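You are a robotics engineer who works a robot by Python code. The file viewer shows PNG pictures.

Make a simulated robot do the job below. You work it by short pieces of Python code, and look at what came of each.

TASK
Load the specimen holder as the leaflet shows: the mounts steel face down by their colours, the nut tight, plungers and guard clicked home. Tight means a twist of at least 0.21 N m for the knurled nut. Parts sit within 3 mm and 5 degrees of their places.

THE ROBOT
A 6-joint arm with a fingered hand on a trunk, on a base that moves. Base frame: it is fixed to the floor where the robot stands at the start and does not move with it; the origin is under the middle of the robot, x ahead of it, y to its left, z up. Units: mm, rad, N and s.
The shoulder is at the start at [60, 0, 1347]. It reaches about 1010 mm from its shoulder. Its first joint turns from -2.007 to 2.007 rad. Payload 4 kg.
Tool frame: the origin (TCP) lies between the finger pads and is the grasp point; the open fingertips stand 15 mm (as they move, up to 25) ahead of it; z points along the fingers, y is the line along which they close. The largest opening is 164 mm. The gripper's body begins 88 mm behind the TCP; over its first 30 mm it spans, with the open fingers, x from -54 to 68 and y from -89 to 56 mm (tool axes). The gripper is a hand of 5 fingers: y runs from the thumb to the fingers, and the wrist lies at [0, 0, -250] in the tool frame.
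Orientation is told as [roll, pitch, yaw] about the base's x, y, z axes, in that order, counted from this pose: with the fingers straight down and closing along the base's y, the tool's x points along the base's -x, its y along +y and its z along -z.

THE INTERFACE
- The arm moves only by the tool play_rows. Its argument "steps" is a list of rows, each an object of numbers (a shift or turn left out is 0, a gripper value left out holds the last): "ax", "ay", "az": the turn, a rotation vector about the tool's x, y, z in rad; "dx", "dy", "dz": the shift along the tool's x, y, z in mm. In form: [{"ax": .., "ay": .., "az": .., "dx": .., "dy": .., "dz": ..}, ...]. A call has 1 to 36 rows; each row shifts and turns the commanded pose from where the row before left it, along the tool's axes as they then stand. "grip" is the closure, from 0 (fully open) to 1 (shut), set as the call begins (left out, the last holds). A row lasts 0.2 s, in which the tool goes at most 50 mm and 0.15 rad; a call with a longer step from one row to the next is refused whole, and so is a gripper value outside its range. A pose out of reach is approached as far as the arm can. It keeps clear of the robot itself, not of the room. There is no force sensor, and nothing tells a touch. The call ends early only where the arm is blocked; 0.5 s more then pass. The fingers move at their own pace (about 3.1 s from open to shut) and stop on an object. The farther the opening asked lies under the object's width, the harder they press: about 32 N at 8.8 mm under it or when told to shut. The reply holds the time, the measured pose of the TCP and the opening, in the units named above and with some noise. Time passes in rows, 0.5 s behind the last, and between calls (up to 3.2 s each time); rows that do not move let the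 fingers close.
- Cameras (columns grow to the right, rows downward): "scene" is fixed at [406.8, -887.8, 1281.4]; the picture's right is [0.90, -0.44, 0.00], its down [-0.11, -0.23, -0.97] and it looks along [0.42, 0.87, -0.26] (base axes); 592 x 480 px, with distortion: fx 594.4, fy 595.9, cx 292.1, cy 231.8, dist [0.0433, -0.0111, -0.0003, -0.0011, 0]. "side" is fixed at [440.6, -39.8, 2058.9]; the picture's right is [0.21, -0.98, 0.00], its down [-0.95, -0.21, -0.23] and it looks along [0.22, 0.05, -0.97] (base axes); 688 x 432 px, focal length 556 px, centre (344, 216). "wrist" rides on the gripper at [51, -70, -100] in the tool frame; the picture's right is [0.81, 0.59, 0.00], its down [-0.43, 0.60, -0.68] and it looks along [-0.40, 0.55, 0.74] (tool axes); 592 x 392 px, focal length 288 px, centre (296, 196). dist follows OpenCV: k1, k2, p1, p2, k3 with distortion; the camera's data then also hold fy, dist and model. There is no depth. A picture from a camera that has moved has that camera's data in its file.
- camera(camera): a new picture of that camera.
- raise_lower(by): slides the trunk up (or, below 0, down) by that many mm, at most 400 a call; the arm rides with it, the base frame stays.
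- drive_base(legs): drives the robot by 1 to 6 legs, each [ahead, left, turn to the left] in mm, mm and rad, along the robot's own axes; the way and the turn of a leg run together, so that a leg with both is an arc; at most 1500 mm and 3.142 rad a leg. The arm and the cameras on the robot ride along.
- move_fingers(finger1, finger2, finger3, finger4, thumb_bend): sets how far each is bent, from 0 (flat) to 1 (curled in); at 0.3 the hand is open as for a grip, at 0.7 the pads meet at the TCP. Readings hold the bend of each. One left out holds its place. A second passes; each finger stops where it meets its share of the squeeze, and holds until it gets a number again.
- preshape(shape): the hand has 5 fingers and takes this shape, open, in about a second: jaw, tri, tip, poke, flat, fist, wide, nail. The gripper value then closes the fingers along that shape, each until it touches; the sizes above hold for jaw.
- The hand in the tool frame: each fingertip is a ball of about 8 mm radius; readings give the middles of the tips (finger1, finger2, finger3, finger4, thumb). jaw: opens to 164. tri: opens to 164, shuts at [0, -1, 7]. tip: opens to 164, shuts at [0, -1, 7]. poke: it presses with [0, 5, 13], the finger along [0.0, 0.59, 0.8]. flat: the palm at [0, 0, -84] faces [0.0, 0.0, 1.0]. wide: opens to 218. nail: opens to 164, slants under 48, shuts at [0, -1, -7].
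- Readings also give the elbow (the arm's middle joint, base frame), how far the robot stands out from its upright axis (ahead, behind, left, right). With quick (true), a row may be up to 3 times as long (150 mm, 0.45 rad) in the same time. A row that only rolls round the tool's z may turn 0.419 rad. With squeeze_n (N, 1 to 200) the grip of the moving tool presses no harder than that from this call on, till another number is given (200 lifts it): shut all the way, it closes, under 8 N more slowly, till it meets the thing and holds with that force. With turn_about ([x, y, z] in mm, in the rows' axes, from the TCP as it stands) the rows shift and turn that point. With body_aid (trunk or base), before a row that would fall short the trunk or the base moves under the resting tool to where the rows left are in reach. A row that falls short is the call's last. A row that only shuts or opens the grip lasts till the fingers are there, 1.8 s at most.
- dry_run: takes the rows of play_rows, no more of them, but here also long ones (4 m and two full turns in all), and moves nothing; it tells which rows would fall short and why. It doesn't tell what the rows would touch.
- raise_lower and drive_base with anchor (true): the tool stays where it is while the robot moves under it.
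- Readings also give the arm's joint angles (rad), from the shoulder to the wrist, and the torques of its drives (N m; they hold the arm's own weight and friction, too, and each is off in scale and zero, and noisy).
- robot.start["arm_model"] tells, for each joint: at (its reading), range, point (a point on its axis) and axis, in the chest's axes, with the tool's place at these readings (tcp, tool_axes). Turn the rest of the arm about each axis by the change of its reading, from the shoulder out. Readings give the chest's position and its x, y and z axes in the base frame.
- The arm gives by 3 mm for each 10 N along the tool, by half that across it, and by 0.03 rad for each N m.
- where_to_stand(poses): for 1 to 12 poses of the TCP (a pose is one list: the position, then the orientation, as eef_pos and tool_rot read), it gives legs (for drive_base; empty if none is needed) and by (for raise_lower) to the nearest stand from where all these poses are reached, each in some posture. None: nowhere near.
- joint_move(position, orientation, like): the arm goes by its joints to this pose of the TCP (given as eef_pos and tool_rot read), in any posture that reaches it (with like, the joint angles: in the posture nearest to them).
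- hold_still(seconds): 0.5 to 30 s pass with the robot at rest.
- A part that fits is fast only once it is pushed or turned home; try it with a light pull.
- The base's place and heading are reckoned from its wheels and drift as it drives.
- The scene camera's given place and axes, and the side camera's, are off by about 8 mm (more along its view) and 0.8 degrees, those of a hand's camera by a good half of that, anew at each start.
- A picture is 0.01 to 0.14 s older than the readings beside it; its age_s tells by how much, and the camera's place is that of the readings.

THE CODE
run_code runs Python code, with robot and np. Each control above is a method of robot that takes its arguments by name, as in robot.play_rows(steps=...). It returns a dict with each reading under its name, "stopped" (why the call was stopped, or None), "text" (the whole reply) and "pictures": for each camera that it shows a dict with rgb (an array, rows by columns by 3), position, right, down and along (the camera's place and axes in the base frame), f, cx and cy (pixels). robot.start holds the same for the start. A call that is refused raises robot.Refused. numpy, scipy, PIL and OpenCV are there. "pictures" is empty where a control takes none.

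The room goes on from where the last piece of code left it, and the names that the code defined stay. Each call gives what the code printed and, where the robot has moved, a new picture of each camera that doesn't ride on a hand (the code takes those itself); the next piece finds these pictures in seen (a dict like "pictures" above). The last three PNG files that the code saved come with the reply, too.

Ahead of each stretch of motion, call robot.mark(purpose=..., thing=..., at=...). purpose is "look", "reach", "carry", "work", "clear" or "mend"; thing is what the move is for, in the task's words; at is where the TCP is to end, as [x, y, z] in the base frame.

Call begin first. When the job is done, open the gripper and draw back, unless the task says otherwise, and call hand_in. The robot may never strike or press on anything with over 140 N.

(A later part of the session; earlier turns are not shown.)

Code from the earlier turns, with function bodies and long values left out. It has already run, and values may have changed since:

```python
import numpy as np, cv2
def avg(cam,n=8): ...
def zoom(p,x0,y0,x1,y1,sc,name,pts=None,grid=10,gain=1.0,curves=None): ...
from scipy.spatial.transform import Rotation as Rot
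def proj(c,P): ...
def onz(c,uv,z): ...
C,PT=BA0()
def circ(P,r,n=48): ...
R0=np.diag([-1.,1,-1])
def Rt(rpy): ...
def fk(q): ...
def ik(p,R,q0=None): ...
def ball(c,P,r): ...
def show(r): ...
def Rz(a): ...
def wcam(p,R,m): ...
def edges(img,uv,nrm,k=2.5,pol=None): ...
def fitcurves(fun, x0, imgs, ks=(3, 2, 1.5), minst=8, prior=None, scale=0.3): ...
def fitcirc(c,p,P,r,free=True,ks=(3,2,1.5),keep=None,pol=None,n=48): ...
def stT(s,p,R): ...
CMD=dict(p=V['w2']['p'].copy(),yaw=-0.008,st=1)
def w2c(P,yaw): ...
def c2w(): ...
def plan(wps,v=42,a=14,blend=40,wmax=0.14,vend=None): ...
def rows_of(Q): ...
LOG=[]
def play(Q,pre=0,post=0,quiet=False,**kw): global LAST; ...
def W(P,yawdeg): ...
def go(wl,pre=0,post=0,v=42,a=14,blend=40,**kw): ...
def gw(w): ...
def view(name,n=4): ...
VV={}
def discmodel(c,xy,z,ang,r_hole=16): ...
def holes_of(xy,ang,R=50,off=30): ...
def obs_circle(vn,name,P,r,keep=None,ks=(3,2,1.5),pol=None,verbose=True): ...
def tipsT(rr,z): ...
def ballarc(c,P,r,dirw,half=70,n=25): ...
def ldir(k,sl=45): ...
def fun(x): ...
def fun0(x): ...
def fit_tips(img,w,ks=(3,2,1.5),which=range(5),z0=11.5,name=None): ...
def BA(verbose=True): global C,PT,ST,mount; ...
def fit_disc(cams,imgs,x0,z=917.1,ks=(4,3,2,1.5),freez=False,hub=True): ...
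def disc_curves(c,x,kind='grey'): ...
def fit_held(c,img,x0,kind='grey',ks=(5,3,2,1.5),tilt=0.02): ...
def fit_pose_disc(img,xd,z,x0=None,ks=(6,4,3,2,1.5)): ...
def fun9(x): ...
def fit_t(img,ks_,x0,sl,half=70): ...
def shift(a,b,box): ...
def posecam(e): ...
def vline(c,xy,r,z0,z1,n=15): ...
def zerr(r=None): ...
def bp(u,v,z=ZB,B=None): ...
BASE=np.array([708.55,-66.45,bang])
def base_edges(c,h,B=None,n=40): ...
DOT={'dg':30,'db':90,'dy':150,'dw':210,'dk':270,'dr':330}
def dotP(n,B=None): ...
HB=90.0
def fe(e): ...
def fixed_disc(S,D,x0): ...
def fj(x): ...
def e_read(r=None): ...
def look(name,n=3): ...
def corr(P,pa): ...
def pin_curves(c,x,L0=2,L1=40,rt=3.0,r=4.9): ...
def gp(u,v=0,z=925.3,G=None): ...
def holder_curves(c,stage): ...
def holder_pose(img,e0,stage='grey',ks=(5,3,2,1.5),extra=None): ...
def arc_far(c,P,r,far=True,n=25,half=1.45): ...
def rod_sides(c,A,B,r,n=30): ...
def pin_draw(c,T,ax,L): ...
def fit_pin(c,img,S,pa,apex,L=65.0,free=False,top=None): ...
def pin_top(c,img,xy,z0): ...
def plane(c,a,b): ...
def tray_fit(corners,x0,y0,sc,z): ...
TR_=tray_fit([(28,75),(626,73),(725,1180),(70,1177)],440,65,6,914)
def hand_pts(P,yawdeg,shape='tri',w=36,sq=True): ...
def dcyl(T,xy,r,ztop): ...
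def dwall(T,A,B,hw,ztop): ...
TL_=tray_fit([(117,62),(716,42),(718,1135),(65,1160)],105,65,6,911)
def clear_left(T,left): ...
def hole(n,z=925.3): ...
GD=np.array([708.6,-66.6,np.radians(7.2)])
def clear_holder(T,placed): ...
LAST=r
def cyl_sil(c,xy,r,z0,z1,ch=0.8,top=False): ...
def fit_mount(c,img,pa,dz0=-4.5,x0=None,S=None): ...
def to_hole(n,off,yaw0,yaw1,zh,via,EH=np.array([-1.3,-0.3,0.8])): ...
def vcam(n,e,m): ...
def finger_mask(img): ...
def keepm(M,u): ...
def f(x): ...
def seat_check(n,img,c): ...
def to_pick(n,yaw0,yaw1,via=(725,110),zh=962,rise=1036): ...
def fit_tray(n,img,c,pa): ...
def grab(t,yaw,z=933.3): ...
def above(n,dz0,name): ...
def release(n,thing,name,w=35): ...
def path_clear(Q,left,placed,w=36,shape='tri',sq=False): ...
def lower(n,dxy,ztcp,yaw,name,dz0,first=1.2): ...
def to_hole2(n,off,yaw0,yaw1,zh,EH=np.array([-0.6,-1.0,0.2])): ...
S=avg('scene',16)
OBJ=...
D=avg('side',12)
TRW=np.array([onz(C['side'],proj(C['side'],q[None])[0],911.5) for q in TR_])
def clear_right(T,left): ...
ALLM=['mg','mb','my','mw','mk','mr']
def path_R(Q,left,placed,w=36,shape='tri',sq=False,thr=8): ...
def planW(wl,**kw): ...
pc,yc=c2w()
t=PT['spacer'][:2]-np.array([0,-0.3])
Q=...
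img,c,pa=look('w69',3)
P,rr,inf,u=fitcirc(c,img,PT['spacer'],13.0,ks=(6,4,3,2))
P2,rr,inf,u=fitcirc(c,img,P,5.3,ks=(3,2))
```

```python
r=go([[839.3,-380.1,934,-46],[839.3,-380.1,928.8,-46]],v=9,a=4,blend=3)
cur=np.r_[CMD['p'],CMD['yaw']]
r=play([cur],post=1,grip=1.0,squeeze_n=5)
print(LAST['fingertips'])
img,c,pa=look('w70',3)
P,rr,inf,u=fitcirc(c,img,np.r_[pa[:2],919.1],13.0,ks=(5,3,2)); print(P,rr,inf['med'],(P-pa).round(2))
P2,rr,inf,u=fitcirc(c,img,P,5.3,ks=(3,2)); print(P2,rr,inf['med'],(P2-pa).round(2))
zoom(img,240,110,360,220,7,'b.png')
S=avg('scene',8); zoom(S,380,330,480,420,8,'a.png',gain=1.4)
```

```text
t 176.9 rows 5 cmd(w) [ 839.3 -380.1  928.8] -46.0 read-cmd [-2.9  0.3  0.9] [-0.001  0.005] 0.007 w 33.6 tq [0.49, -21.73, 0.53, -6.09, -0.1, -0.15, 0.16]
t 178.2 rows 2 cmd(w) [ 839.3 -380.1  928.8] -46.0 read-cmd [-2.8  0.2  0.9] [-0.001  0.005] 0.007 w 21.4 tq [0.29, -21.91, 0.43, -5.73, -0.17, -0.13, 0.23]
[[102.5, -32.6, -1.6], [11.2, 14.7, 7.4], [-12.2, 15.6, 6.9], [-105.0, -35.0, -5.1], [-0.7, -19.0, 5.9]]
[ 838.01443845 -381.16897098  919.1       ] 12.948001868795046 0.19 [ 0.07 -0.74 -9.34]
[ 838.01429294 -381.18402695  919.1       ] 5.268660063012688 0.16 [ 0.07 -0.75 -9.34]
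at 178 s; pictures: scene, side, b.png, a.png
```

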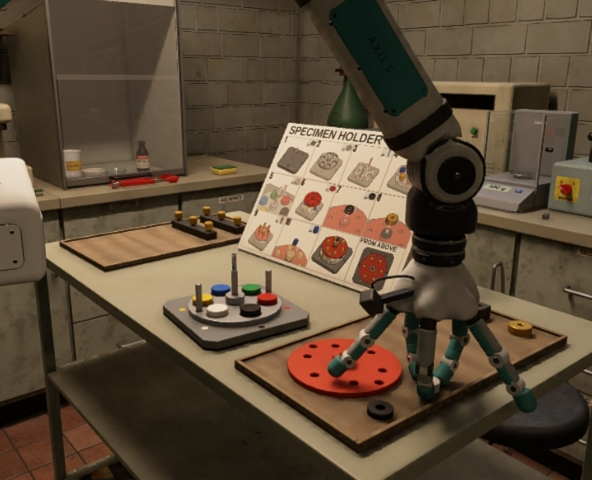

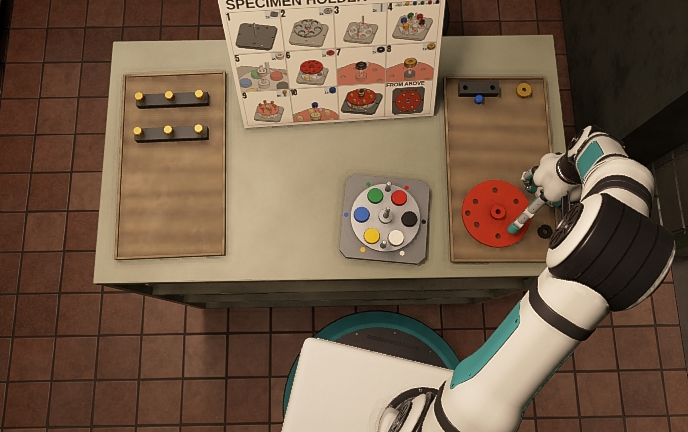

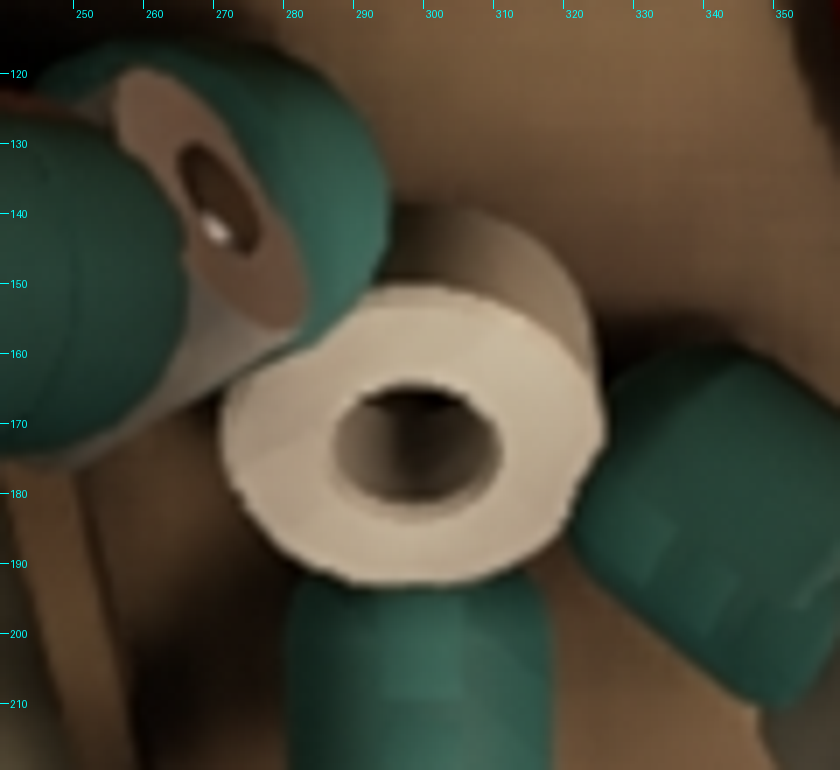

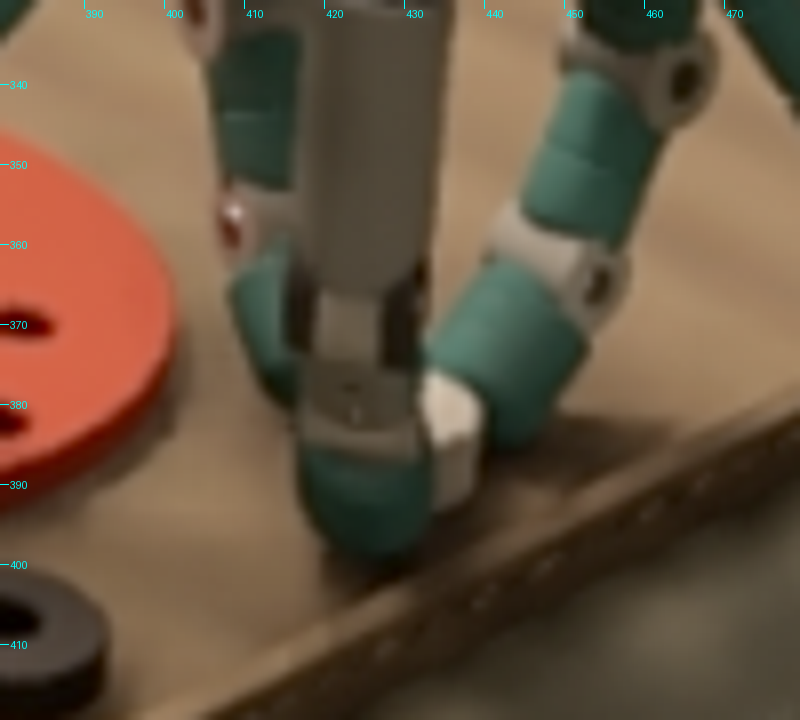

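```python
def fit_ring(c,img,pa,ro,ri,h,dz0,x0=None,S=None,tp=0.03,zp=2.0):
    def cur(c,x,hole_=True):
        M=Rot.from_rotvec([x[3],x[4],0]).as_matrix(); cc=dict(c); cc['R']=M.T@c['R']; cc['t']=M.T@(c['t']-x[:3])
        return cyl_sil(cc,[0,0],ro,-h,0,top=True)+([proj(cc,circ([0,0,0],ri,40))] if hole_ else [])
    f=lambda x:[(0,u,None,None) for u in cur(c,x)]+([(1,u,None,None) for u in cur(C['scene'],x)] if S is not None else [])
    x0=np.r_[pa+[0,0,dz0],0,0] if x0 is None else x0
    x,inf=fitcurves(f,x0,[img]+([S] if S is not None else []),ks=(5,3,2,1.5),minst=5,prior=lambda y:np.r_[y[3:]/tp,(y[:2]-x0[:2])/4,(y[2]-x0[2])/zp])
    ax=Rot.from_rotvec([x[3],x[4],0]).as_matrix()[:,2]; Bm=x[:3]-h*ax
    print('ring top rel',(x[:3]-pa).round(2),'tilt',x[3:].round(3),'bottom rel',(Bm-pa).round(2),inf['med']); return x,Bm,f(x)
x,Bm,cv=fit_ring(c,img,pa,12.95,5.28,12,-9.3)
robot.mark(purpose='carry',thing='white spacer',at=[float(v) for v in w2c(np.r_[BASE[:2],961],0)[0]])
r=go([[839.3,-380.1,955,-46]],v=12,a=5)
img,c,pa=look('w71',3)
x,Bm,cv=fit_ring(c,img,pa,12.95,5.28,12,-9.3)
zoom(img,240,110,360,220,7,'b.png',curves=[q[1] for q in cv])
print(LAST['fingertips'])
```

```text
ring top rel [-0.48 -0.75 -8.33] tilt [ 0.003 -0.03 ] bottom rel [ -0.12  -0.72 -20.32] 0.25
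t 179.7 rows 5 cmd(w) [ 839.3 -380.1  955. ] -46.0 read-cmd [-2.  -0.6 -0.4] [0.    0.007] -0.003 w 21.5 tq [0.34, -21.08, 0.63, -6.5, -0.13, -0.05, 0.15]
ring top rel [-0.13 -0.6  -8.7 ] tilt [ 0.005 -0.025] bottom rel [  0.17  -0.54 -20.7 ] 0.3
[[95.5, -31.2, 2.3], [11.2, 14.7, 7.4], [-12.2, 15.6, 6.9], [-94.3, -29.7, 2.9], [-0.7, -19.0, 5.9]]
at 180 s; pictures: scene, side, b.png
```

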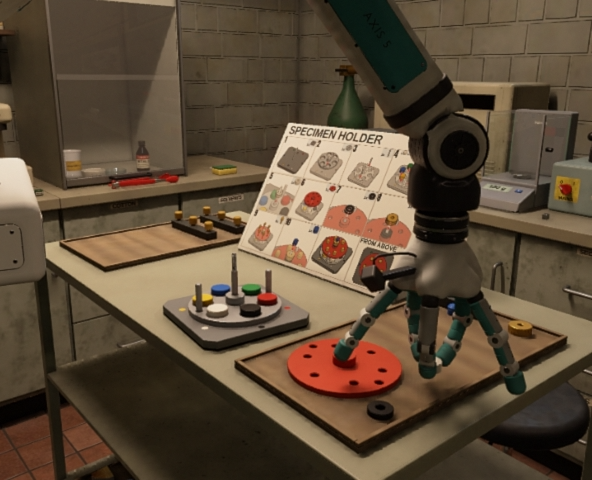

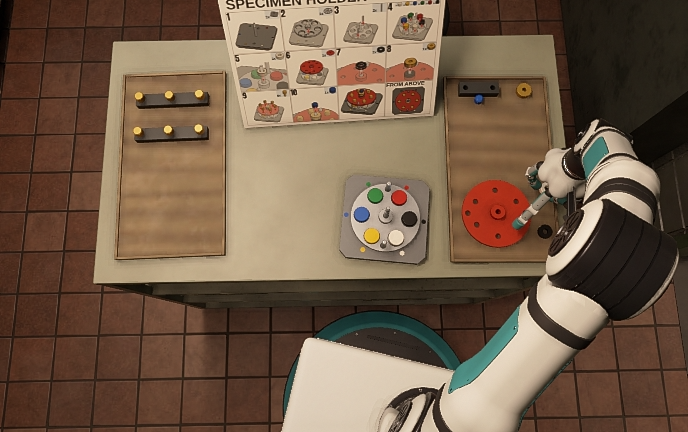

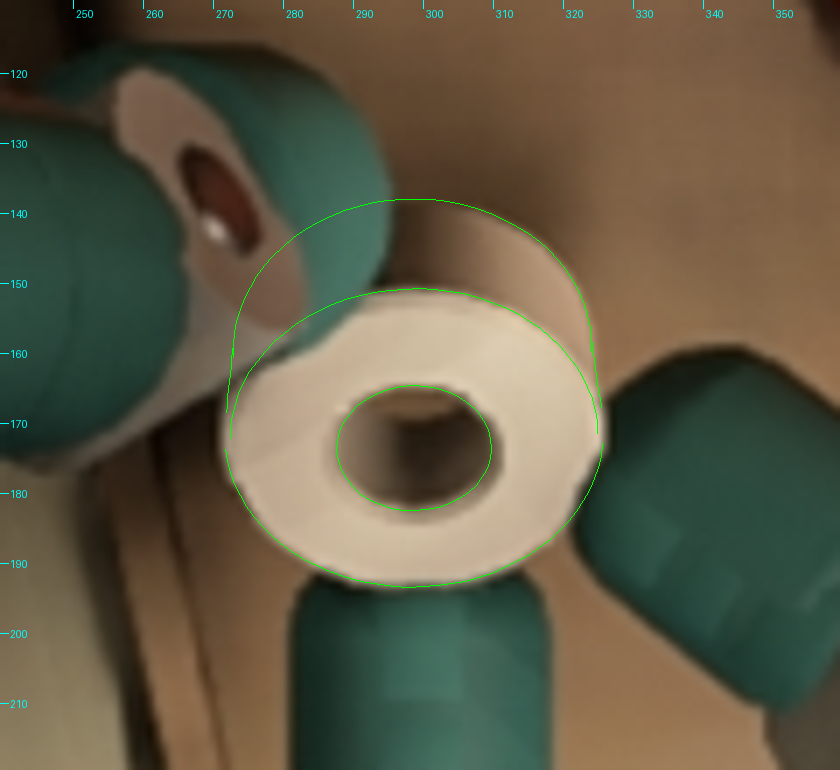

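```python
POST=np.array([708.7,-66.4,1006.3])
t=POST[:2]-np.array([0,-0.6])-np.array([-0.6,0.3])
Q=planW([[825,-345,1010,-48],[772,-215,1046,-56],[t[0],t[1],1046,-64],[t[0],t[1],1033,-64]],v=46,a=9,blend=[50,50,8],wmax=0.148)
path_R(Q,['red','redhub','washer'],ALLM,22,'tri',True)
r=play(Q)
img,c,pa=look('w72',4)
zoom(img,0,0,592,392,1.6,'a.png',grid=50,curves=holder_curves(c,'grey'))
```

```text
t 183.5 rows 14 cmd(w) [ 709.3  -66.1 1033. ] -64.0 read-cmd [-0.4  0.3 -1. ] [-0.002  0.   ] 0.004 w 22.8 tq [0.55, -13.66, 0.45, -5.67, 0.0, -0.1, 0.17]
at 184 s; pictures: scene, side, a.png
```

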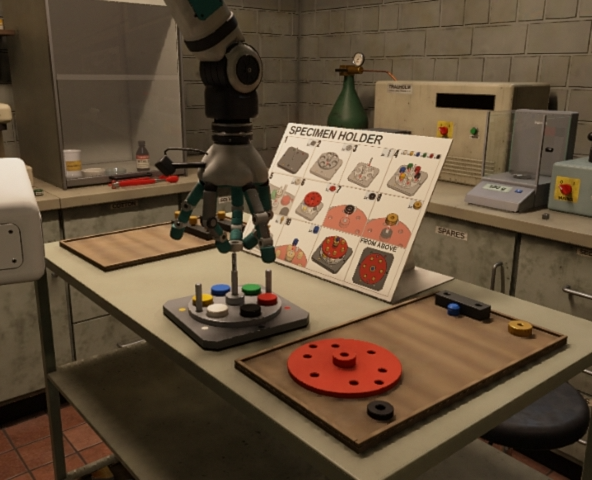

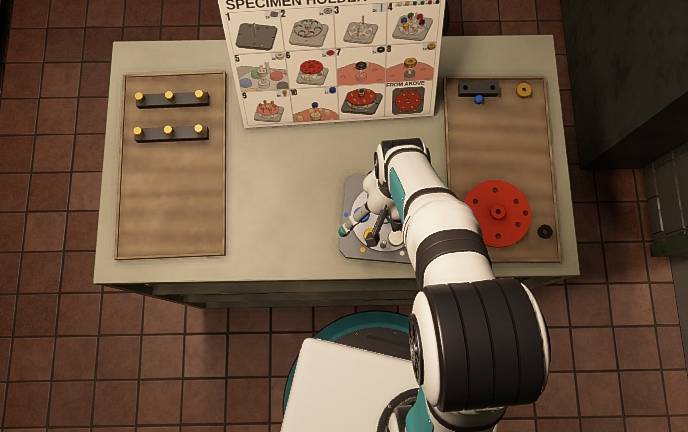

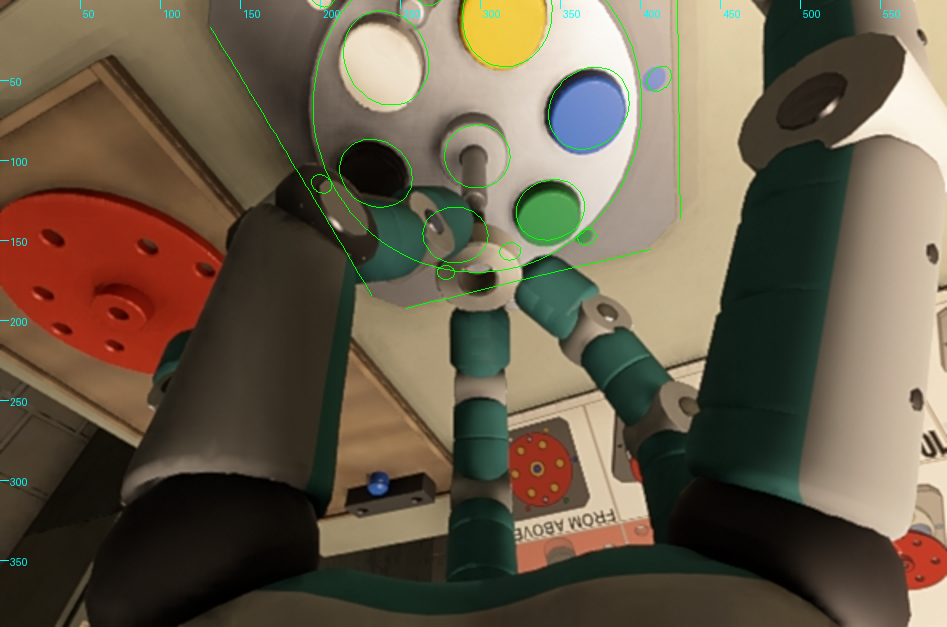

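```python
def holder_curves(c,stage):
    L=[proj(c,circ(dotP(n),5.0,64)) for n in DOT]+base_edges(c,HB,n=60)
    if stage=='grey':
        D=disc_curves(c,[*GD[:2],925.3,GD[2],0,0]); L+=D[:1]+D[3:]+D[1:2]
    if stage=='mounts':
        D=disc_curves(c,[*GD[:2],925.3,GD[2],0,0]); L+=D[:1]
        L+=[proj(c,circ(hole(n,934.4),15.9,40)) for n in ['mg','mb','my','mw','mr']]
        L+=cyl_sil(c,POST[:2],4.9,952,976,top=False)[:2]+cyl_sil(c,POST[:2],4.0,978,1005,top=False)[:2]
    return L
e,c,pa=holder_pose(img,e_read(),'mounts')
S=avg('scene',16)
x,Bm,cv=fit_ring(c,img,pa,12.95,5.28,12,-9.2,zp=0.5)
print('pa',pa.round(2),'bottom-post',(Bm-POST).round(2))
zoom(img,230,60,370,210,6,'a.png',curves=[q[1] for q in cv]+holder_curves(c,'mounts'))
us=proj(C['scene'],POST[None])[0].astype(int)
zoom(S,us[0]-30,us[1]-35,us[0]+30,us[1]+25,14,'b.png',curves=cyl_sil(C['scene'],x[:2],12.95,x[2]-12,x[2],top=True)+cyl_sil(C['scene'],POST[:2],4,978,1006.3,top=True),gain=1.4)
```

```text
pose e [ 0.25 -0.05 -0.65] [0.012  0.001  0.0006] read [ 1.  -0.2 -2.3] 0.36
ring top rel [ 0.36 -0.42 -9.16] tilt [-0.033 -0.065] bottom rel [  1.14  -0.82 -21.13] 0.37
pa [ 709.55  -66.15 1032.35] bottom-post [ 1.99 -0.57  4.92]
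at 184 s; pictures: a.png, b.png
```

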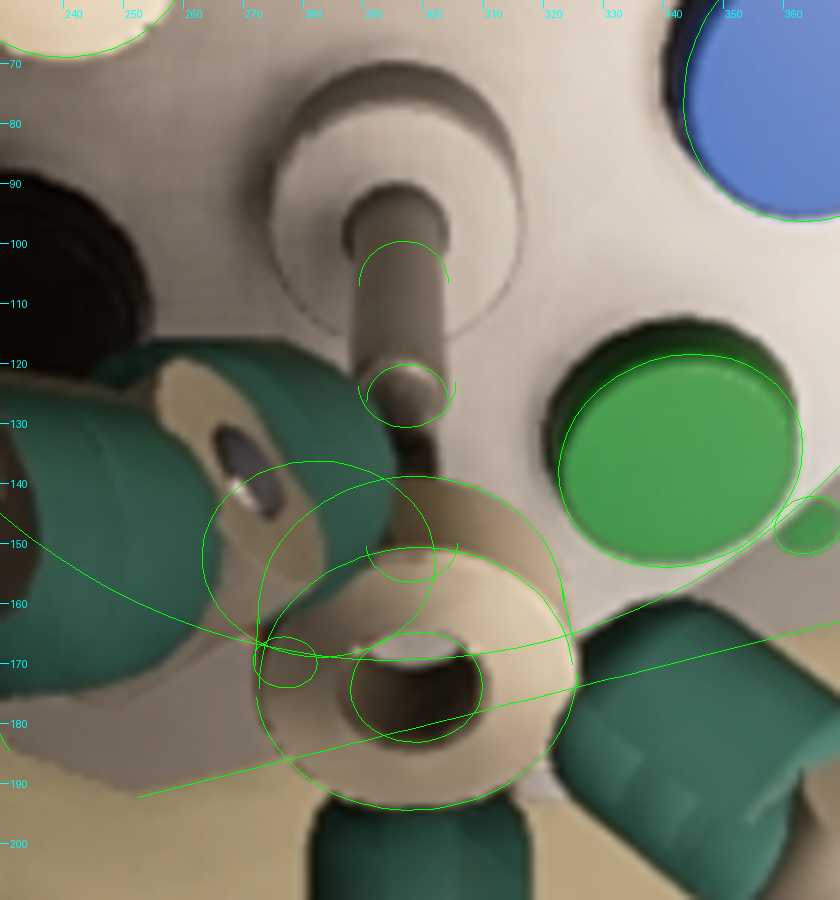

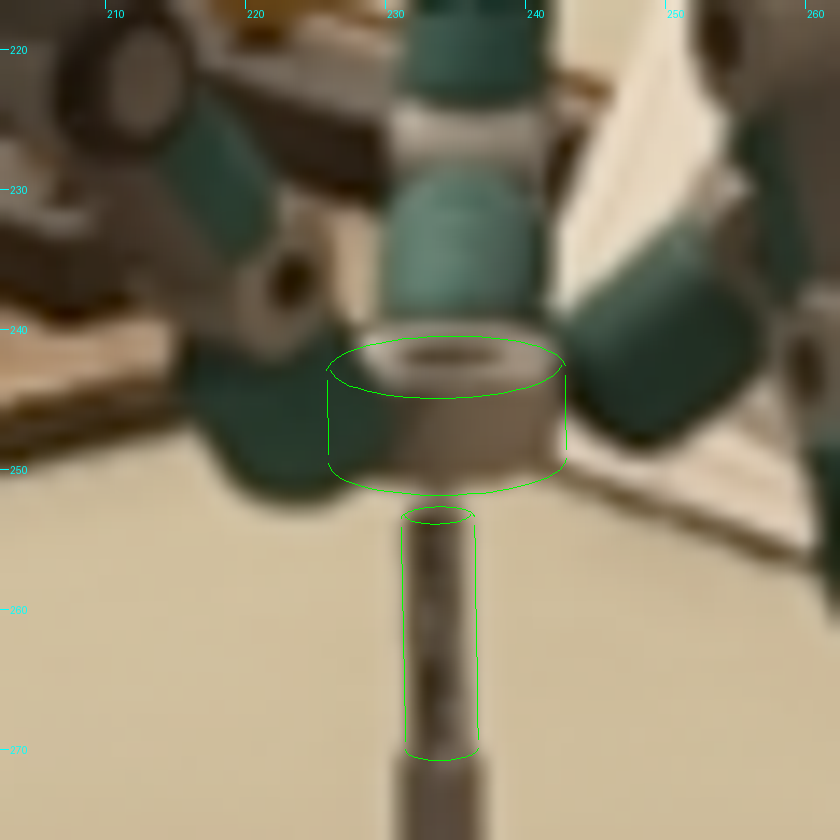

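```python
pc,yc=c2w()
r=go([[pc[0]-1.7,pc[1],pc[2]-1.5,-64],[pc[0]-1.7,pc[1],1022,-64]],v=3.5,a=2,blend=0.5)
img,c,pa=look('w73',4)
e,c,pa=holder_pose(img,e_read(),'mounts')
x,Bm,cv=fit_ring(c,img,pa,12.95,5.28,12,-9.2,zp=0.5)
print('pa',pa.round(2),'bottom-post',(Bm-POST).round(2),(x[:3]-POST).round(2))
zoom(img,250,100,350,210,8,'a.png',gain=1.3)
S=avg('scene',16)
zoom(S,us[0]-30,us[1]-30,us[0]+30,us[1]+30,14,'b.png',gain=1.4)
```

```text
t 184.7 rows 5 cmd(w) [ 707.6  -66.1 1022. ] -64.0 read-cmd [-1.2 -1.1 -0.1] [-0.003  0.   ] 0.004 w 22.8 tq [0.72, -13.73, 0.48, -5.64, -0.05, -0.13, 0.14]
pose e [-1.48 -0.68 -1.1 ] [ 0.0055 -0.0063  0.0006] read [ 0.2 -1.6 -1.4] 0.38
ring top rel [ 0.47 -0.44 -9.23] tilt [-0.01  -0.076] bottom rel [  1.38  -0.56 -21.19] 0.36
pa [ 706.12  -66.78 1020.9 ] bottom-post [-1.2  -0.94 -6.59] [-2.11 -0.82  5.37]
at 185 s; pictures: scene, side, a.png, b.png
```

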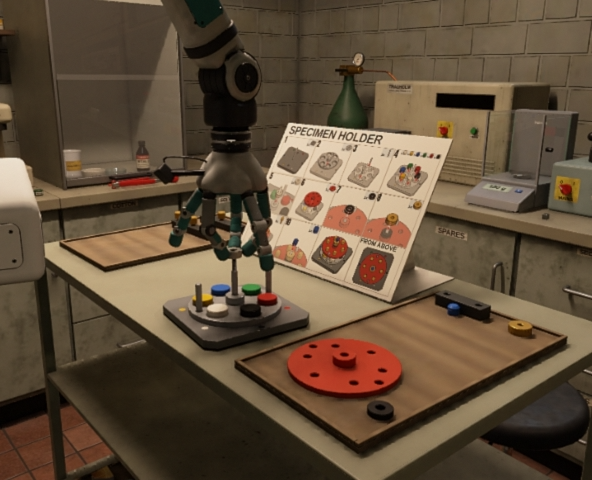

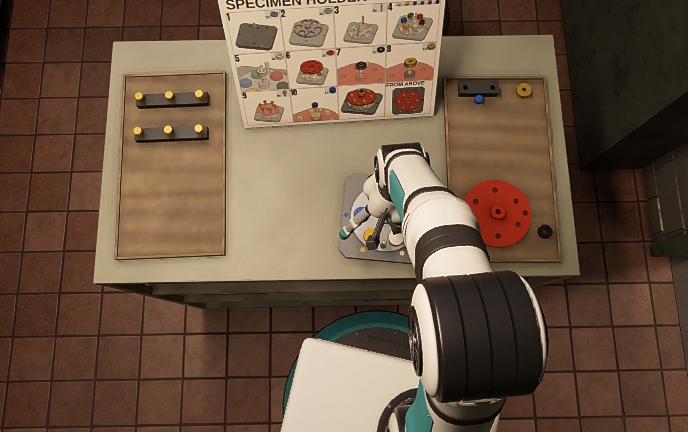

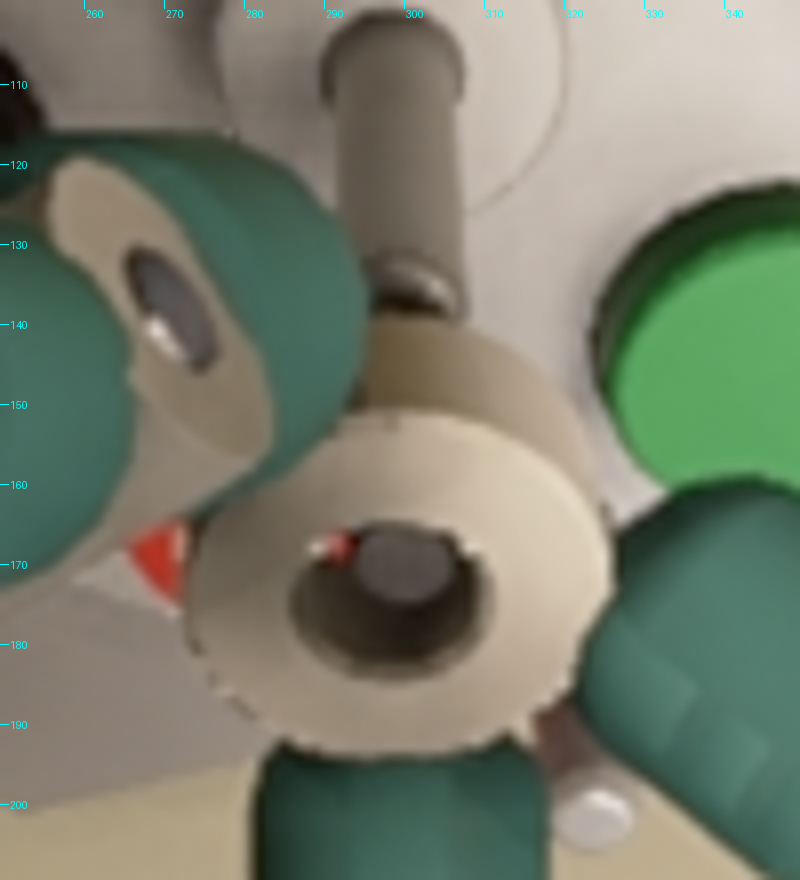

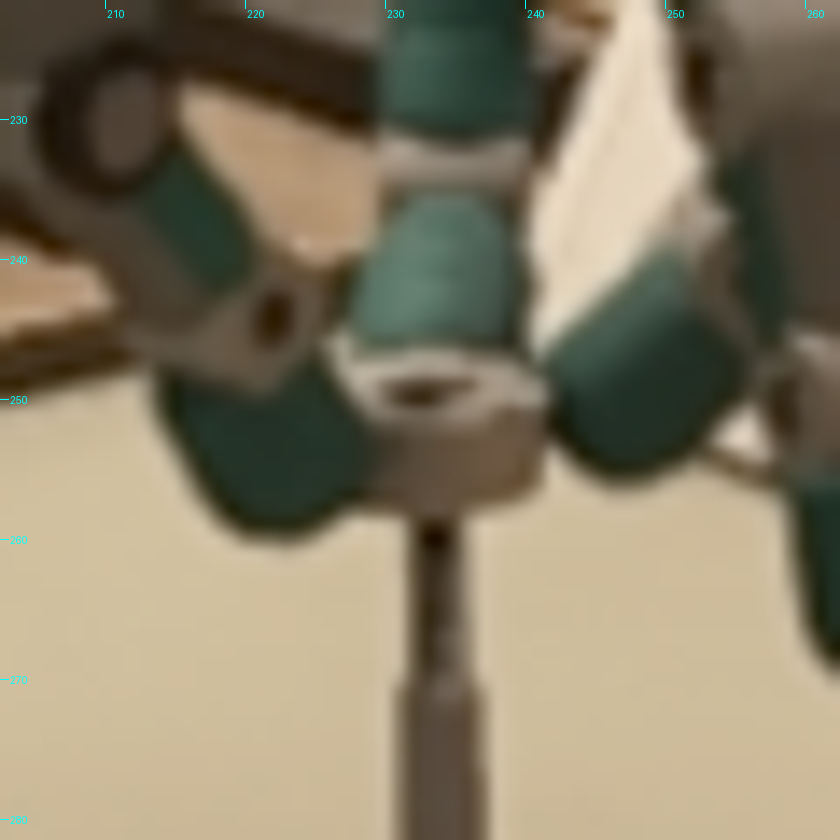

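```python
pc,yc=c2w()
r=go([[pc[0]+0.9,pc[1]+0.7,1014,-64],[pc[0]+0.9,pc[1]+0.7,993,-64]],v=6,a=2,blend=3)
img,c,pa=look('w74',4)
e,c,pa=holder_pose(img,e_read(),'mounts')
x,Bm,cv=fit_ring(c,img,pa,12.95,5.28,12,-9.2,zp=3)
print('pa',pa.round(2),'bottom-post',(Bm-POST).round(2),(x[:3]-POST).round(2))
zoom(img,250,110,350,230,7,'a.png',gain=1.3)
S=avg('scene',16)
zoom(S,us[0]-30,us[1]-15,us[0]+30,us[1]+45,14,'b.png',gain=1.4)
```

```text
t 186.6 rows 8 cmd(w) [708.5 -65.4 993. ] -64.0 read-cmd [-1.5 -0.3  0. ] [-0.002  0.   ] 0.004 w 21.5 tq [0.76, -14.93, 0.61, -5.07, -0.15, 0.01, 0.15]
pose e [-0.51 -0.94  0.11] [ 0.0014 -0.0053 -0.001 ] read [-0.1 -0.8 -1.3] 0.37
ring top rel [-1.01 -0.06 -7.33] tilt [-0.018 -0.026] bottom rel [ -0.7   -0.28 -19.32] 0.32
pa [707.99 -66.34 993.11] bottom-post [ -1.41  -0.22 -32.51] [ -1.72  -0.   -20.51]
at 187 s; pictures: scene, side, a.png, b.png
```

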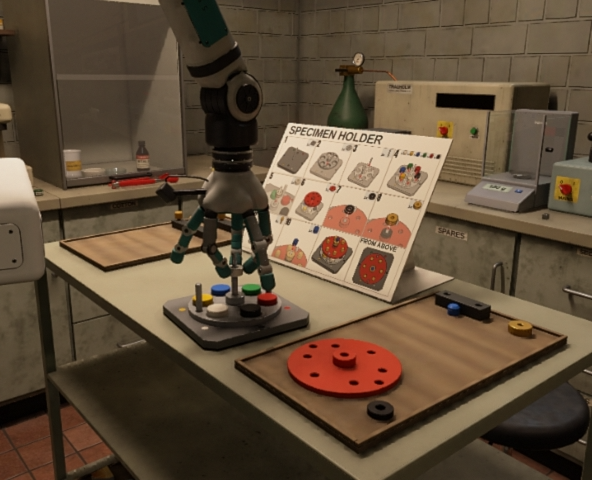

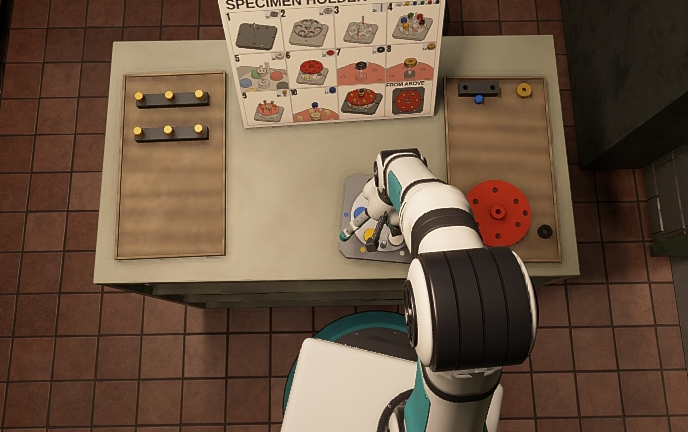

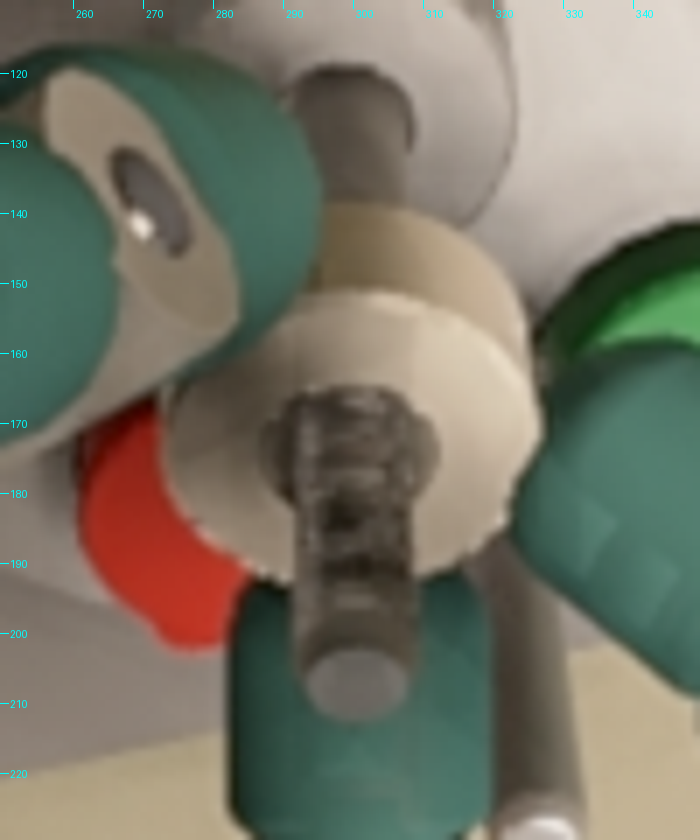

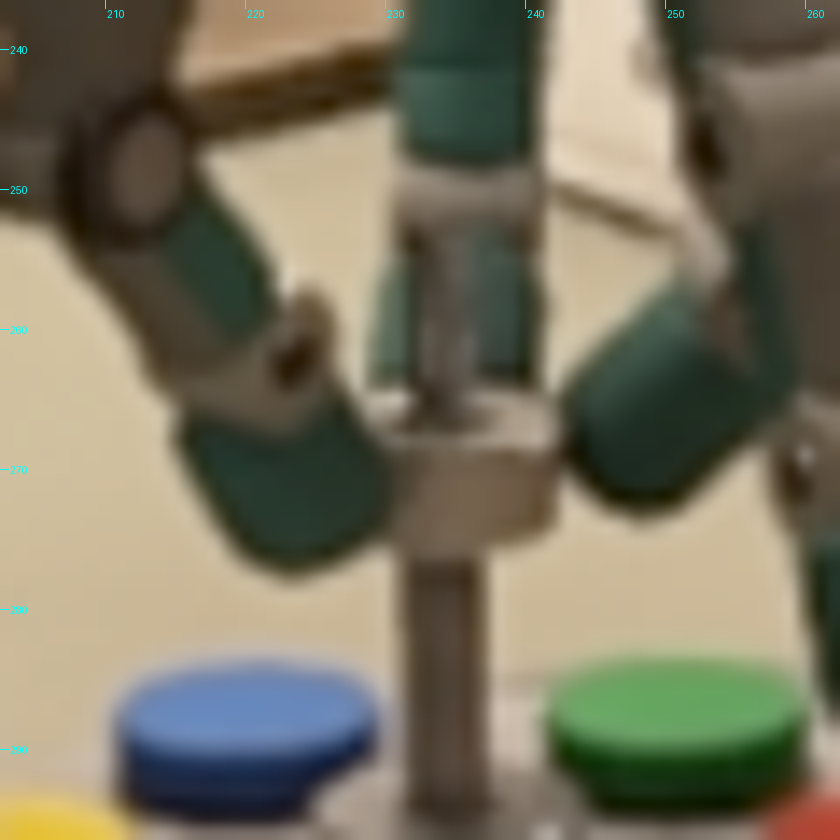

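```python
pc,yc=c2w()
r=go([[pc[0]+0.3,pc[1]-0.2,961.3,-64]],v=9,a=3)
robot.mark(purpose='clear',thing='white spacer',at=[float(v) for v in CMD['p']])
cur=np.r_[CMD['p'],CMD['yaw']]
r=play([cur],grip=gw(32))
img,c,pa=look('w75',4)
e,c,pa=holder_pose(img,e_read(),'mounts')
f=lambda x:[(0,proj(c,circ([POST[0],POST[1],x[0]],x[1],64)),None,None)]
x,inf=fitcurves(f,[951,13],[img],ks=(4,3,2,1.5),minst=5,prior=lambda y:np.r_[(y[1]-13)/0.3]); print('spacer top',x,inf['med'])
zoom(img,230,100,370,230,6,'a.png',gain=1.3,curves=[f(x)[0][1]])
S=avg('scene',16)
zoom(S,us[0]-40,us[1]-5,us[0]+40,us[1]+65,11,'b.png',gain=1.4,curves=[proj(C['scene'],circ([*POST[:2],951],13,32))])
```

```text
t 188.3 rows 7 cmd(w) [708.8 -65.6 961.3] -64.0 read-cmd [-1.  -1.   0.6] [-0.002  0.   ] 0.004 w 21.9 tq [0.35, -15.58, 0.6, -4.16, -0.18, -0.1, 0.19]
t 189.8 rows 1 cmd(w) [708.8 -65.6 961.3] -64.0 read-cmd [-1.9 -1.6 -0.3] [-0.002  0.   ] 0.004 w 31.5 tq [0.29, -14.99, 0.53, -4.57, -0.1, -0.09, 0.21]
pose e [-0.84 -0.4  -1.05] [ 0.0004 -0.0003 -0.0016] read [-0.5 -2.1 -1.6] 0.36
spacer top [950.2412237   13.01057061] 0.37
at 190 s; pictures: scene, side, a.png, b.png
```

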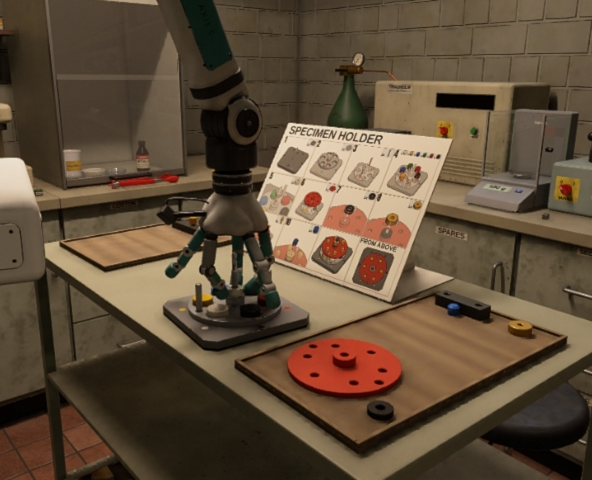

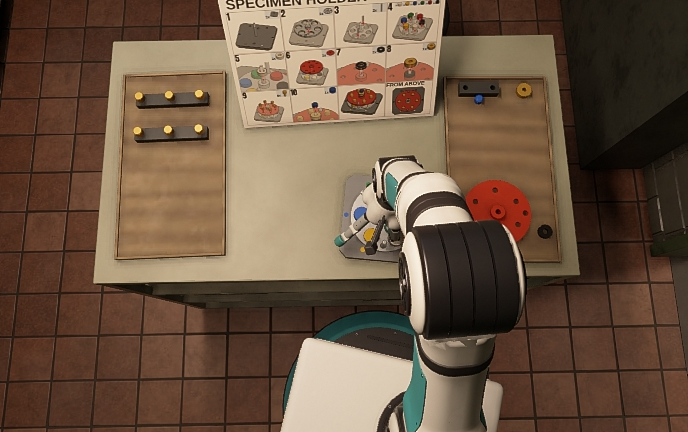

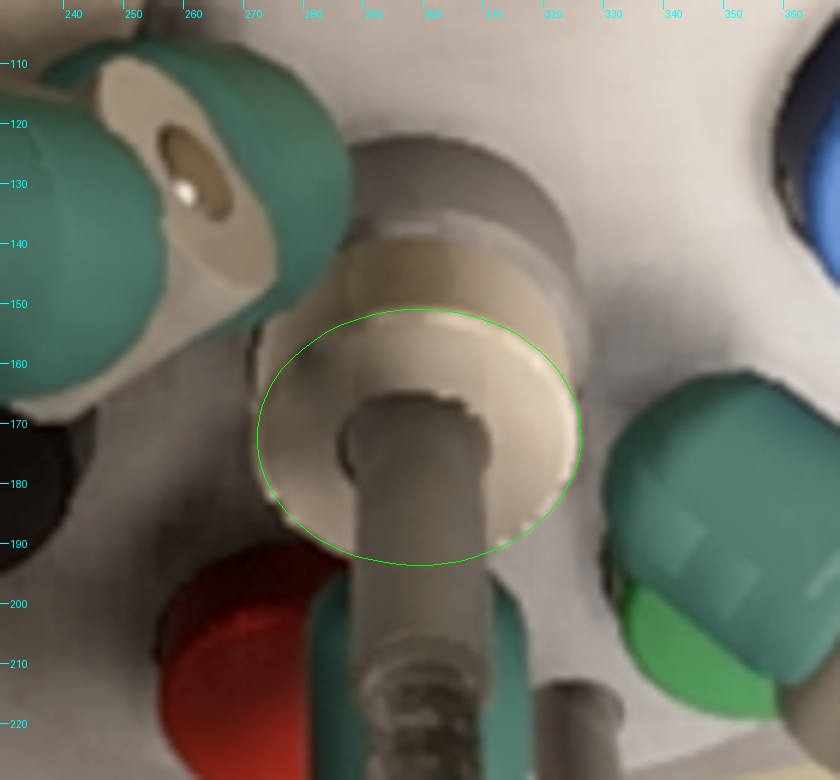

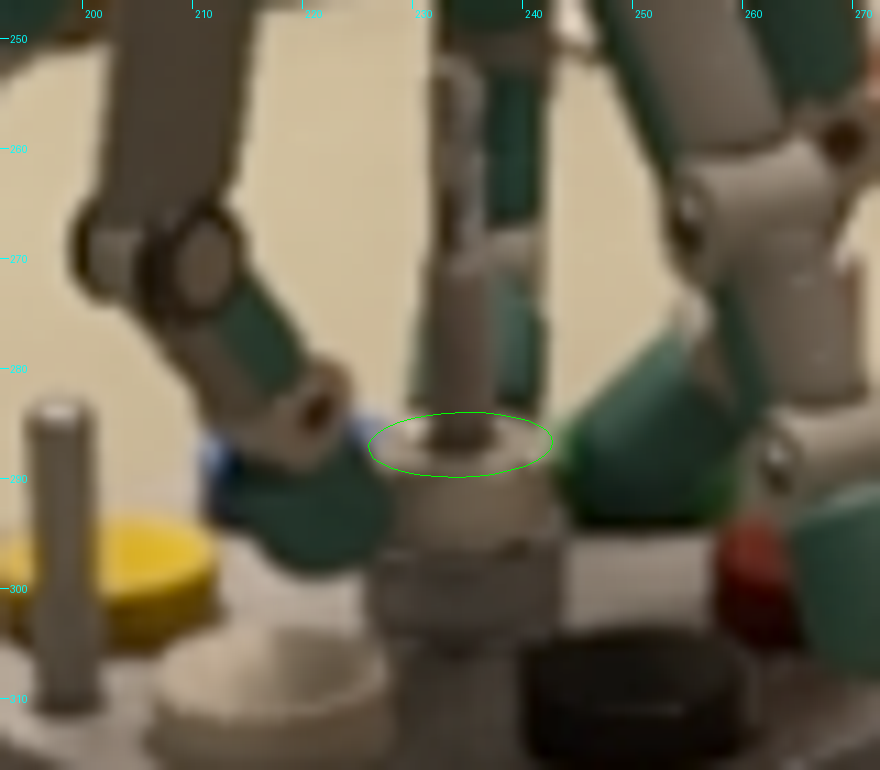

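```python
for p,y,r in LOG:
    if r['time_s']<75:
        print(r['time_s'],p.round(1),round(np.degrees(y)),(np.array(r['eef_pos'])-p).round(1),r['grip_width'],r.get('shape'),r['joint torques'][1],r['joint torques'][3],r['fingertips'][:3], r['fingertips'][4])
for yw in (-140,-131,-122): print(yw,clear_right(hand_pts([*PT['r_hub'][:2],921],yw,'nail',40),['washer','nut','guard']))
```

```text
7.3 [ 939.8 -275.7  971.8] -42 [-1.5  0.3  1.5] 53.0 jaw -24.03 -6.98 [[32.7, -9.7, 7.9], [20.4, 27.1, 7.0], [-20.3, 26.4, 7.7]] [-0.1, -33.7, 6.9]
8.6 [ 940.2 -275.6  938.9] -42 [-2.6 -1.7 -0.2] 39.1 jaw -24.76 -6.76 [[25.1, -7.8, 6.4], [15.7, 20.5, 6.5], [-15.5, 21.5, 6.7]] [1.1, -27.5, 6.9]
13.6 [ 940.2 -275.6  954.7] -42 [-2.7 -1.5  0.2] 0.0 jaw -23.97 -6.98 [[6.6, -2.9, 7.8], [5.0, 3.7, 10.2], [-2.1, 4.7, 10.1]] [0.4, -4.9, 6.3]
15.4 [ 940.6 -303.5  932.7] -42 [-0.5 -0.8  4.7] 46.2 jaw -15.01 -3.8 [[29.0, -9.4, 5.5], [17.9, 25.8, 6.5], [-17.7, 24.9, 5.9]] [0.0, -29.6, 5.9]
16.9 [ 940.6 -303.5  936.2] -42 [-0.5 -0.4  0.8] 30.8 jaw -22.67 -6.05 [[19.5, -6.8, 5.0], [12.3, 16.6, 4.3], [-11.4, 16.4, 5.1]] [0.1, -19.8, 5.1]
18.2 [ 940.6 -303.5  955.7] -42 [-0.4 -1.1  3.3] 27.6 jaw -23.07 -6.97 [[9.6, -3.5, 1.1], [7.7, 7.9, -0.7], [-6.2, 7.5, 0.3]] [-0.3, -11.4, 0.8]
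24.3 [ 940.6 -303.5  955.7] -42 [-1.2  0.1  0.4] 39.9 nail -24.33 -7.06 [[112.9, -37.0, -11.4], [17.0, 23.1, -6.4], [-17.4, 21.8, -7.3]] [0.4, -27.7, -6.8]
25.4 [ 939.6 -303.6  926. ] -42 [-1.4  0.7  0.9] 40.0 nail -24.17 -7.15 [[112.9, -37.0, -11.4], [17.0, 23.1, -6.4], [-17.4, 21.8, -7.3]] [0.4, -27.7, -6.8]
27.5 [ 939.6 -303.6  926. ] -42 [-1.6  0.5  0.6] 25.8 nail -25.3 -7.9 [[96.1, -31.9, 0.7], [10.6, 16.3, -6.8], [-12.0, 17.2, -7.5]] [0.3, -20.5, -8.0]
28.8 [ 939.6 -303.6  945.7] -42 [-0.8 -0.2  0. ] 11.9 nail -24.78 -6.87 [[107.2, -33.4, -5.2], [7.6, 9.9, -8.2], [-8.0, 8.7, -8.9]] [0.2, -11.8, -9.5]
31.3 [ 939.9 -303.1  920.7] -42 [-0.5 -1.1  2.8] 40.2 nail -20.73 -5.66 [[113.0, -37.1, -10.8], [16.2, 23.4, -8.5], [-16.7, 22.7, -7.9]] [-0.7, -28.2, -6.5]
32.4 [ 939.9 -303.1  920.7] -42 [-0.1 -2.6  2.6] 27.5 nail -21.43 -5.31 [[112.9, -37.1, -10.1], [13.6, 18.3, -8.5], [-12.1, 16.0, -7.8]] [-0.7, -20.7, -7.7]
33.4 [ 939.9 -303.1  928.7] -42 [-2.  -0.6 -1.9] 22.8 nail -25.87 -7.29 [[100.0, -32.6, -0.2], [12.1, 16.3, -8.4], [-11.3, 15.4, -7.6]] [0.4, -17.9, -7.9]
35.7 [ 939.9 -303.1  919.7] -42 [-0.8 -0.5  4.3] 23.2 nail -19.45 -6.21 [[100.0, -31.2, -0.4], [12.1, 16.3, -8.4], [-11.4, 14.4, -9.5]] [-0.2, -19.7, -7.2]
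37.3 [ 939.9 -303.1  933.7] -42 [-0.7 -2.1  1.1] 19.1 nail -29.08 -8.99 [[99.6, -33.0, -0.5], [11.0, 15.8, -7.1], [-11.8, 14.2, -7.0]] [-0.2, -19.0, -7.0]
41.8 [ 711.7  -66.3 1031.8] 44 [-3.   0.1  0.2] 18.4 nail -17.09 -8.0 [[99.6, -33.0, -0.5], [12.1, 14.2, -5.4], [-10.0, 13.0, -7.2]] [0.0, -18.7, -5.7]
43.2 [ 713.6  -67.2 1016.8] 44 [-0.9 -0.9  0.8] 18.4 nail -17.77 -7.9 [[99.6, -33.0, -0.5], [12.1, 14.2, -5.4], [-10.0, 13.0, -7.2]] [0.0, -18.7, -5.7]
44.2 [713.6 -67.2 987.8] 44 [-1.9 -0.7  0.6] 18.5 nail -19.18 -7.39 [[99.6, -33.0, -0.5], [12.1, 14.2, -5.4], [-10.9, 14.3, -7.0]] [0.0, -18.7, -5.7]
45.5 [713.6 -67.2 938.3] 44 [-2.2  0.2  1. ] 18.4 nail -19.49 -6.09 [[99.6, -33.0, -0.5], [11.4, 15.3, -5.9], [-10.9, 14.3, -7.0]] [0.0, -18.7, -5.7]
46.2 [713.  -66.9 932.8] 43 [-1.4 -0.2  3.5] 19.7 nail -16.5 -4.62 [[99.6, -33.0, -0.5], [12.7, 15.0, -7.0], [-9.9, 13.7, -7.0]] [0.0, -17.3, -7.4]
49.6 [ 713.   -66.9 1029.8] 43 [-3.7  0.7  0. ] 40.9 nail -13.0 -5.98 [[113.7, -36.9, -11.4], [17.1, 23.0, -8.2], [-17.1, 24.0, -7.1]] [-0.2, -29.6, -6.8]
52.5 [1050.1 -239.9  992.7] 10 [-3.4  2.  -1.6] 24.0 nail -28.59 -8.48 [[113.7, -36.9, -11.4], [12.1, 17.2, -6.6], [-11.3, 16.3, -8.3]] [0.1, -19.6, -7.1]
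53.8 [1052.1 -243.2  961.7] 10 [-1.3  0.5  0.4] 24.0 nail -29.14 -8.38 [[113.7, -36.9, -11.4], [12.1, 17.2, -6.6], [-11.3, 16.3, -8.3]] [0.1, -19.6, -7.1]
54.7 [1051.  -240.1  961.7] 10 [-1.3  0.7  0.4] 19.3 nail -28.61 -8.38 [[110.5, -35.8, -8.5], [10.8, 13.4, -9.4], [-9.8, 12.9, -8.2]] [-0.3, -15.8, -8.7]
56.2 [1051.  -240.1  961.7] 10 [-1.5  0.6  0.2] 7.5 nail -28.69 -8.76 [[101.8, -33.8, -1.8], [6.8, 8.6, -7.8], [-7.9, 9.5, -8.6]] [-0.5, -10.3, -7.7]
57.6 [1051.  -240.1  991.7] 10 [-1.9  0.5 -1.2] 7.5 nail -27.99 -8.91 [[92.4, -29.5, 4.0], [6.8, 8.6, -7.8], [-7.9, 9.5, -8.6]] [-0.5, -10.3, -7.7]
61.2 [650.3 -76.9 991.8] -8 [-3.7 -1.3  1.6] 7.5 nail -11.39 -4.75 [[90.9, -30.0, 5.1], [6.8, 8.6, -7.8], [-6.8, 8.4, -8.0]] [-0.5, -10.3, -7.7]
62.3 [651.8 -74.5 980.1] -8 [-3.3  0.   1. ] 7.5 nail -12.02 -4.46 [[90.9, -30.0, 5.1], [6.8, 8.6, -7.8], [-6.8, 8.4, -8.0]] [-0.5, -10.3, -7.7]
64.0 [652.6 -75.7 955.8] -8 [-2. -1.  2.] 7.5 nail -13.15 -3.93 [[90.9, -30.0, 5.1], [6.8, 8.6, -7.8], [-6.8, 8.4, -8.0]] [-0.5, -10.3, -7.7]
64.9 [652.4 -75.6 950.3] -8 [-2.2 -0.9  3.7] 8.6 nail -10.49 -2.31 [[90.9, -30.0, 5.1], [5.8, 9.3, -9.6], [-6.8, 8.4, -8.0]] [-0.1, -11.4, -9.8]
66.6 [652.4 -75.6 950.3] -8 [-3.1 -1.1  1.4] 22.4 nail -13.02 -3.43 [[112.2, -36.1, -9.9], [11.5, 15.1, -8.0], [-11.2, 14.8, -8.5]] [0.2, -19.1, -8.5]
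70.3 [1037.3 -181.3  989.7] 17 [-1.8  1.2  0.4] 24.8 nail -28.12 -8.15 [[111.2, -36.0, -10.5], [12.2, 15.5, -8.4], [-11.8, 16.5, -7.5]] [-0.2, -20.0, -8.2]
71.8 [1037.3 -182.8  961.7] 17 [-1.9  0.2  0.4] 16.8 nail -28.3 -8.12 [[109.5, -35.9, -8.6], [9.8, 12.4, -7.2], [-9.6, 13.1, -7.3]] [-0.2, -16.8, -7.5]
73.3 [1037.3 -182.8  961.7] 17 [-1.9  0.3  0.4] 6.2 nail -28.05 -8.42 [[101.8, -33.5, -2.1], [6.9, 8.3, -7.1], [-7.0, 10.5, -8.4]] [0.4, -11.1, -7.5]
74.8 [1037.4 -182.8  991.7] 17 [-3.1  0.9  0.1] 5.6 nail -27.99 -8.37 [[91.7, -30.6, 4.4], [6.9, 8.3, -7.1], [-7.1, 10.1, -6.9]] [0.2, -10.6, -7.2]
-140 {'wall2': -4.1}
-131 {'wall2': -3.3, 'wall3': -0.0}
-122 {'wall2': -1.7, 'wall3': -3.3}
at 190 s; pictures: none, as the robot has not moved
```

```python
pc,yc=c2w()
r=go([[pc[0],pc[1],1040,-64]],v=40,a=12)
robot.mark(purpose='reach',thing='red plate',at=[float(v) for v in w2c(np.r_[PT['r_hub'][:2],919],0)[0]])
r=robot.preshape(shape='nail')
t=PT['r_hub'][:2]+np.array([0.4,0.4])
Q=planW([[750,-215,1036,-110],[t[0],t[1],1000,-131],[t[0],t[1],942,-131]],v=40,a=9,blend=[50,25],wmax=0.14)
print(len(Q))
r=play(Q,grip=gw(40),squeeze_n=20)
img,c,pa=look('w76',4)
RD=dict(R=73.,hub=14.8,bore=5.4,hole=5.7,pin=5.6)
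def red_curves(c,x,top=True):
    M=Rot.from_rotvec([x[4],x[5],0]).as_matrix(); P0=np.array(x[:3]); T=lambda P:proj(c,P0+P@M.T)
    L=[T(circ([0,0,0],RD['R'],120))]
    if top: L+=[T(circ([0,0,12],RD['hub'])),T(circ([0,0,12],RD['bore']))]
    for k in range(6): a=x[3]+np.radians(30+60*k); L.append(T(circ([50*np.cos(a),50*np.sin(a),0],RD['hole'])))
    for k in range(2): a=x[3]+np.pi*k; L.append(T(circ([61*np.cos(a),61*np.sin(a),0],RD['pin'])))
    return L
def fit_red(c,img,x0,ks=(5,3,2,1.5),tilt=0.02,zp=3,top=True):
    x0=np.array(x0,float)
    f=lambda x:[(0,u,None,None) for u in red_curves(c,x,top)]
    x,inf=fitcurves(f,x0,[img],ks=ks,prior=lambda y:np.r_[y[4:6]/tilt,(y[2]-x0[2])/zp]); return x,inf,[l[1] for l in f(x)]
x,inf,cv=fit_red(c,img,[*PT['r_hub'][:2],915.3,np.radians(-77.1),0,0],tilt=0.003,zp=0.5)
print(x[:3].round(2),np.degrees(x[3]).round(2),x[4:].round(3),inf['med'],(x[:3]-pa).round(2))
zoom(img,0,0,592,392,1.6,'a.png',grid=50,curves=cv)
zoom(img,200,40,420,240,4.5,'b.png',curves=cv)
```

```text
t 191.1 rows 5 cmd(w) [ 708.8  -65.6 1040. ] -64.0 read-cmd [-0.7 -1.4 -0.9] [-0.002  0.   ] 0.004 w 31.4 tq [0.75, -12.15, 0.38, -6.07, -0.01, 0.01, 0.17]
14
t 195.5 rows 14 cmd(w) [ 772.5 -293.9  942. ] -131.0 read-cmd [-0.2 -2.   1.2] [-0.001  0.001] 0.001 w 40.2 tq [0.17, -18.27, 0.57, -4.66, -0.09, -0.09, 0.19]
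[ 772.9  -295.23  913.6 ] -76.8 [-0.01  0.  ] 0.32 [ -0.81   1.19 -28.3 ]
at 196 s; pictures: scene, side, a.png, b.png
```

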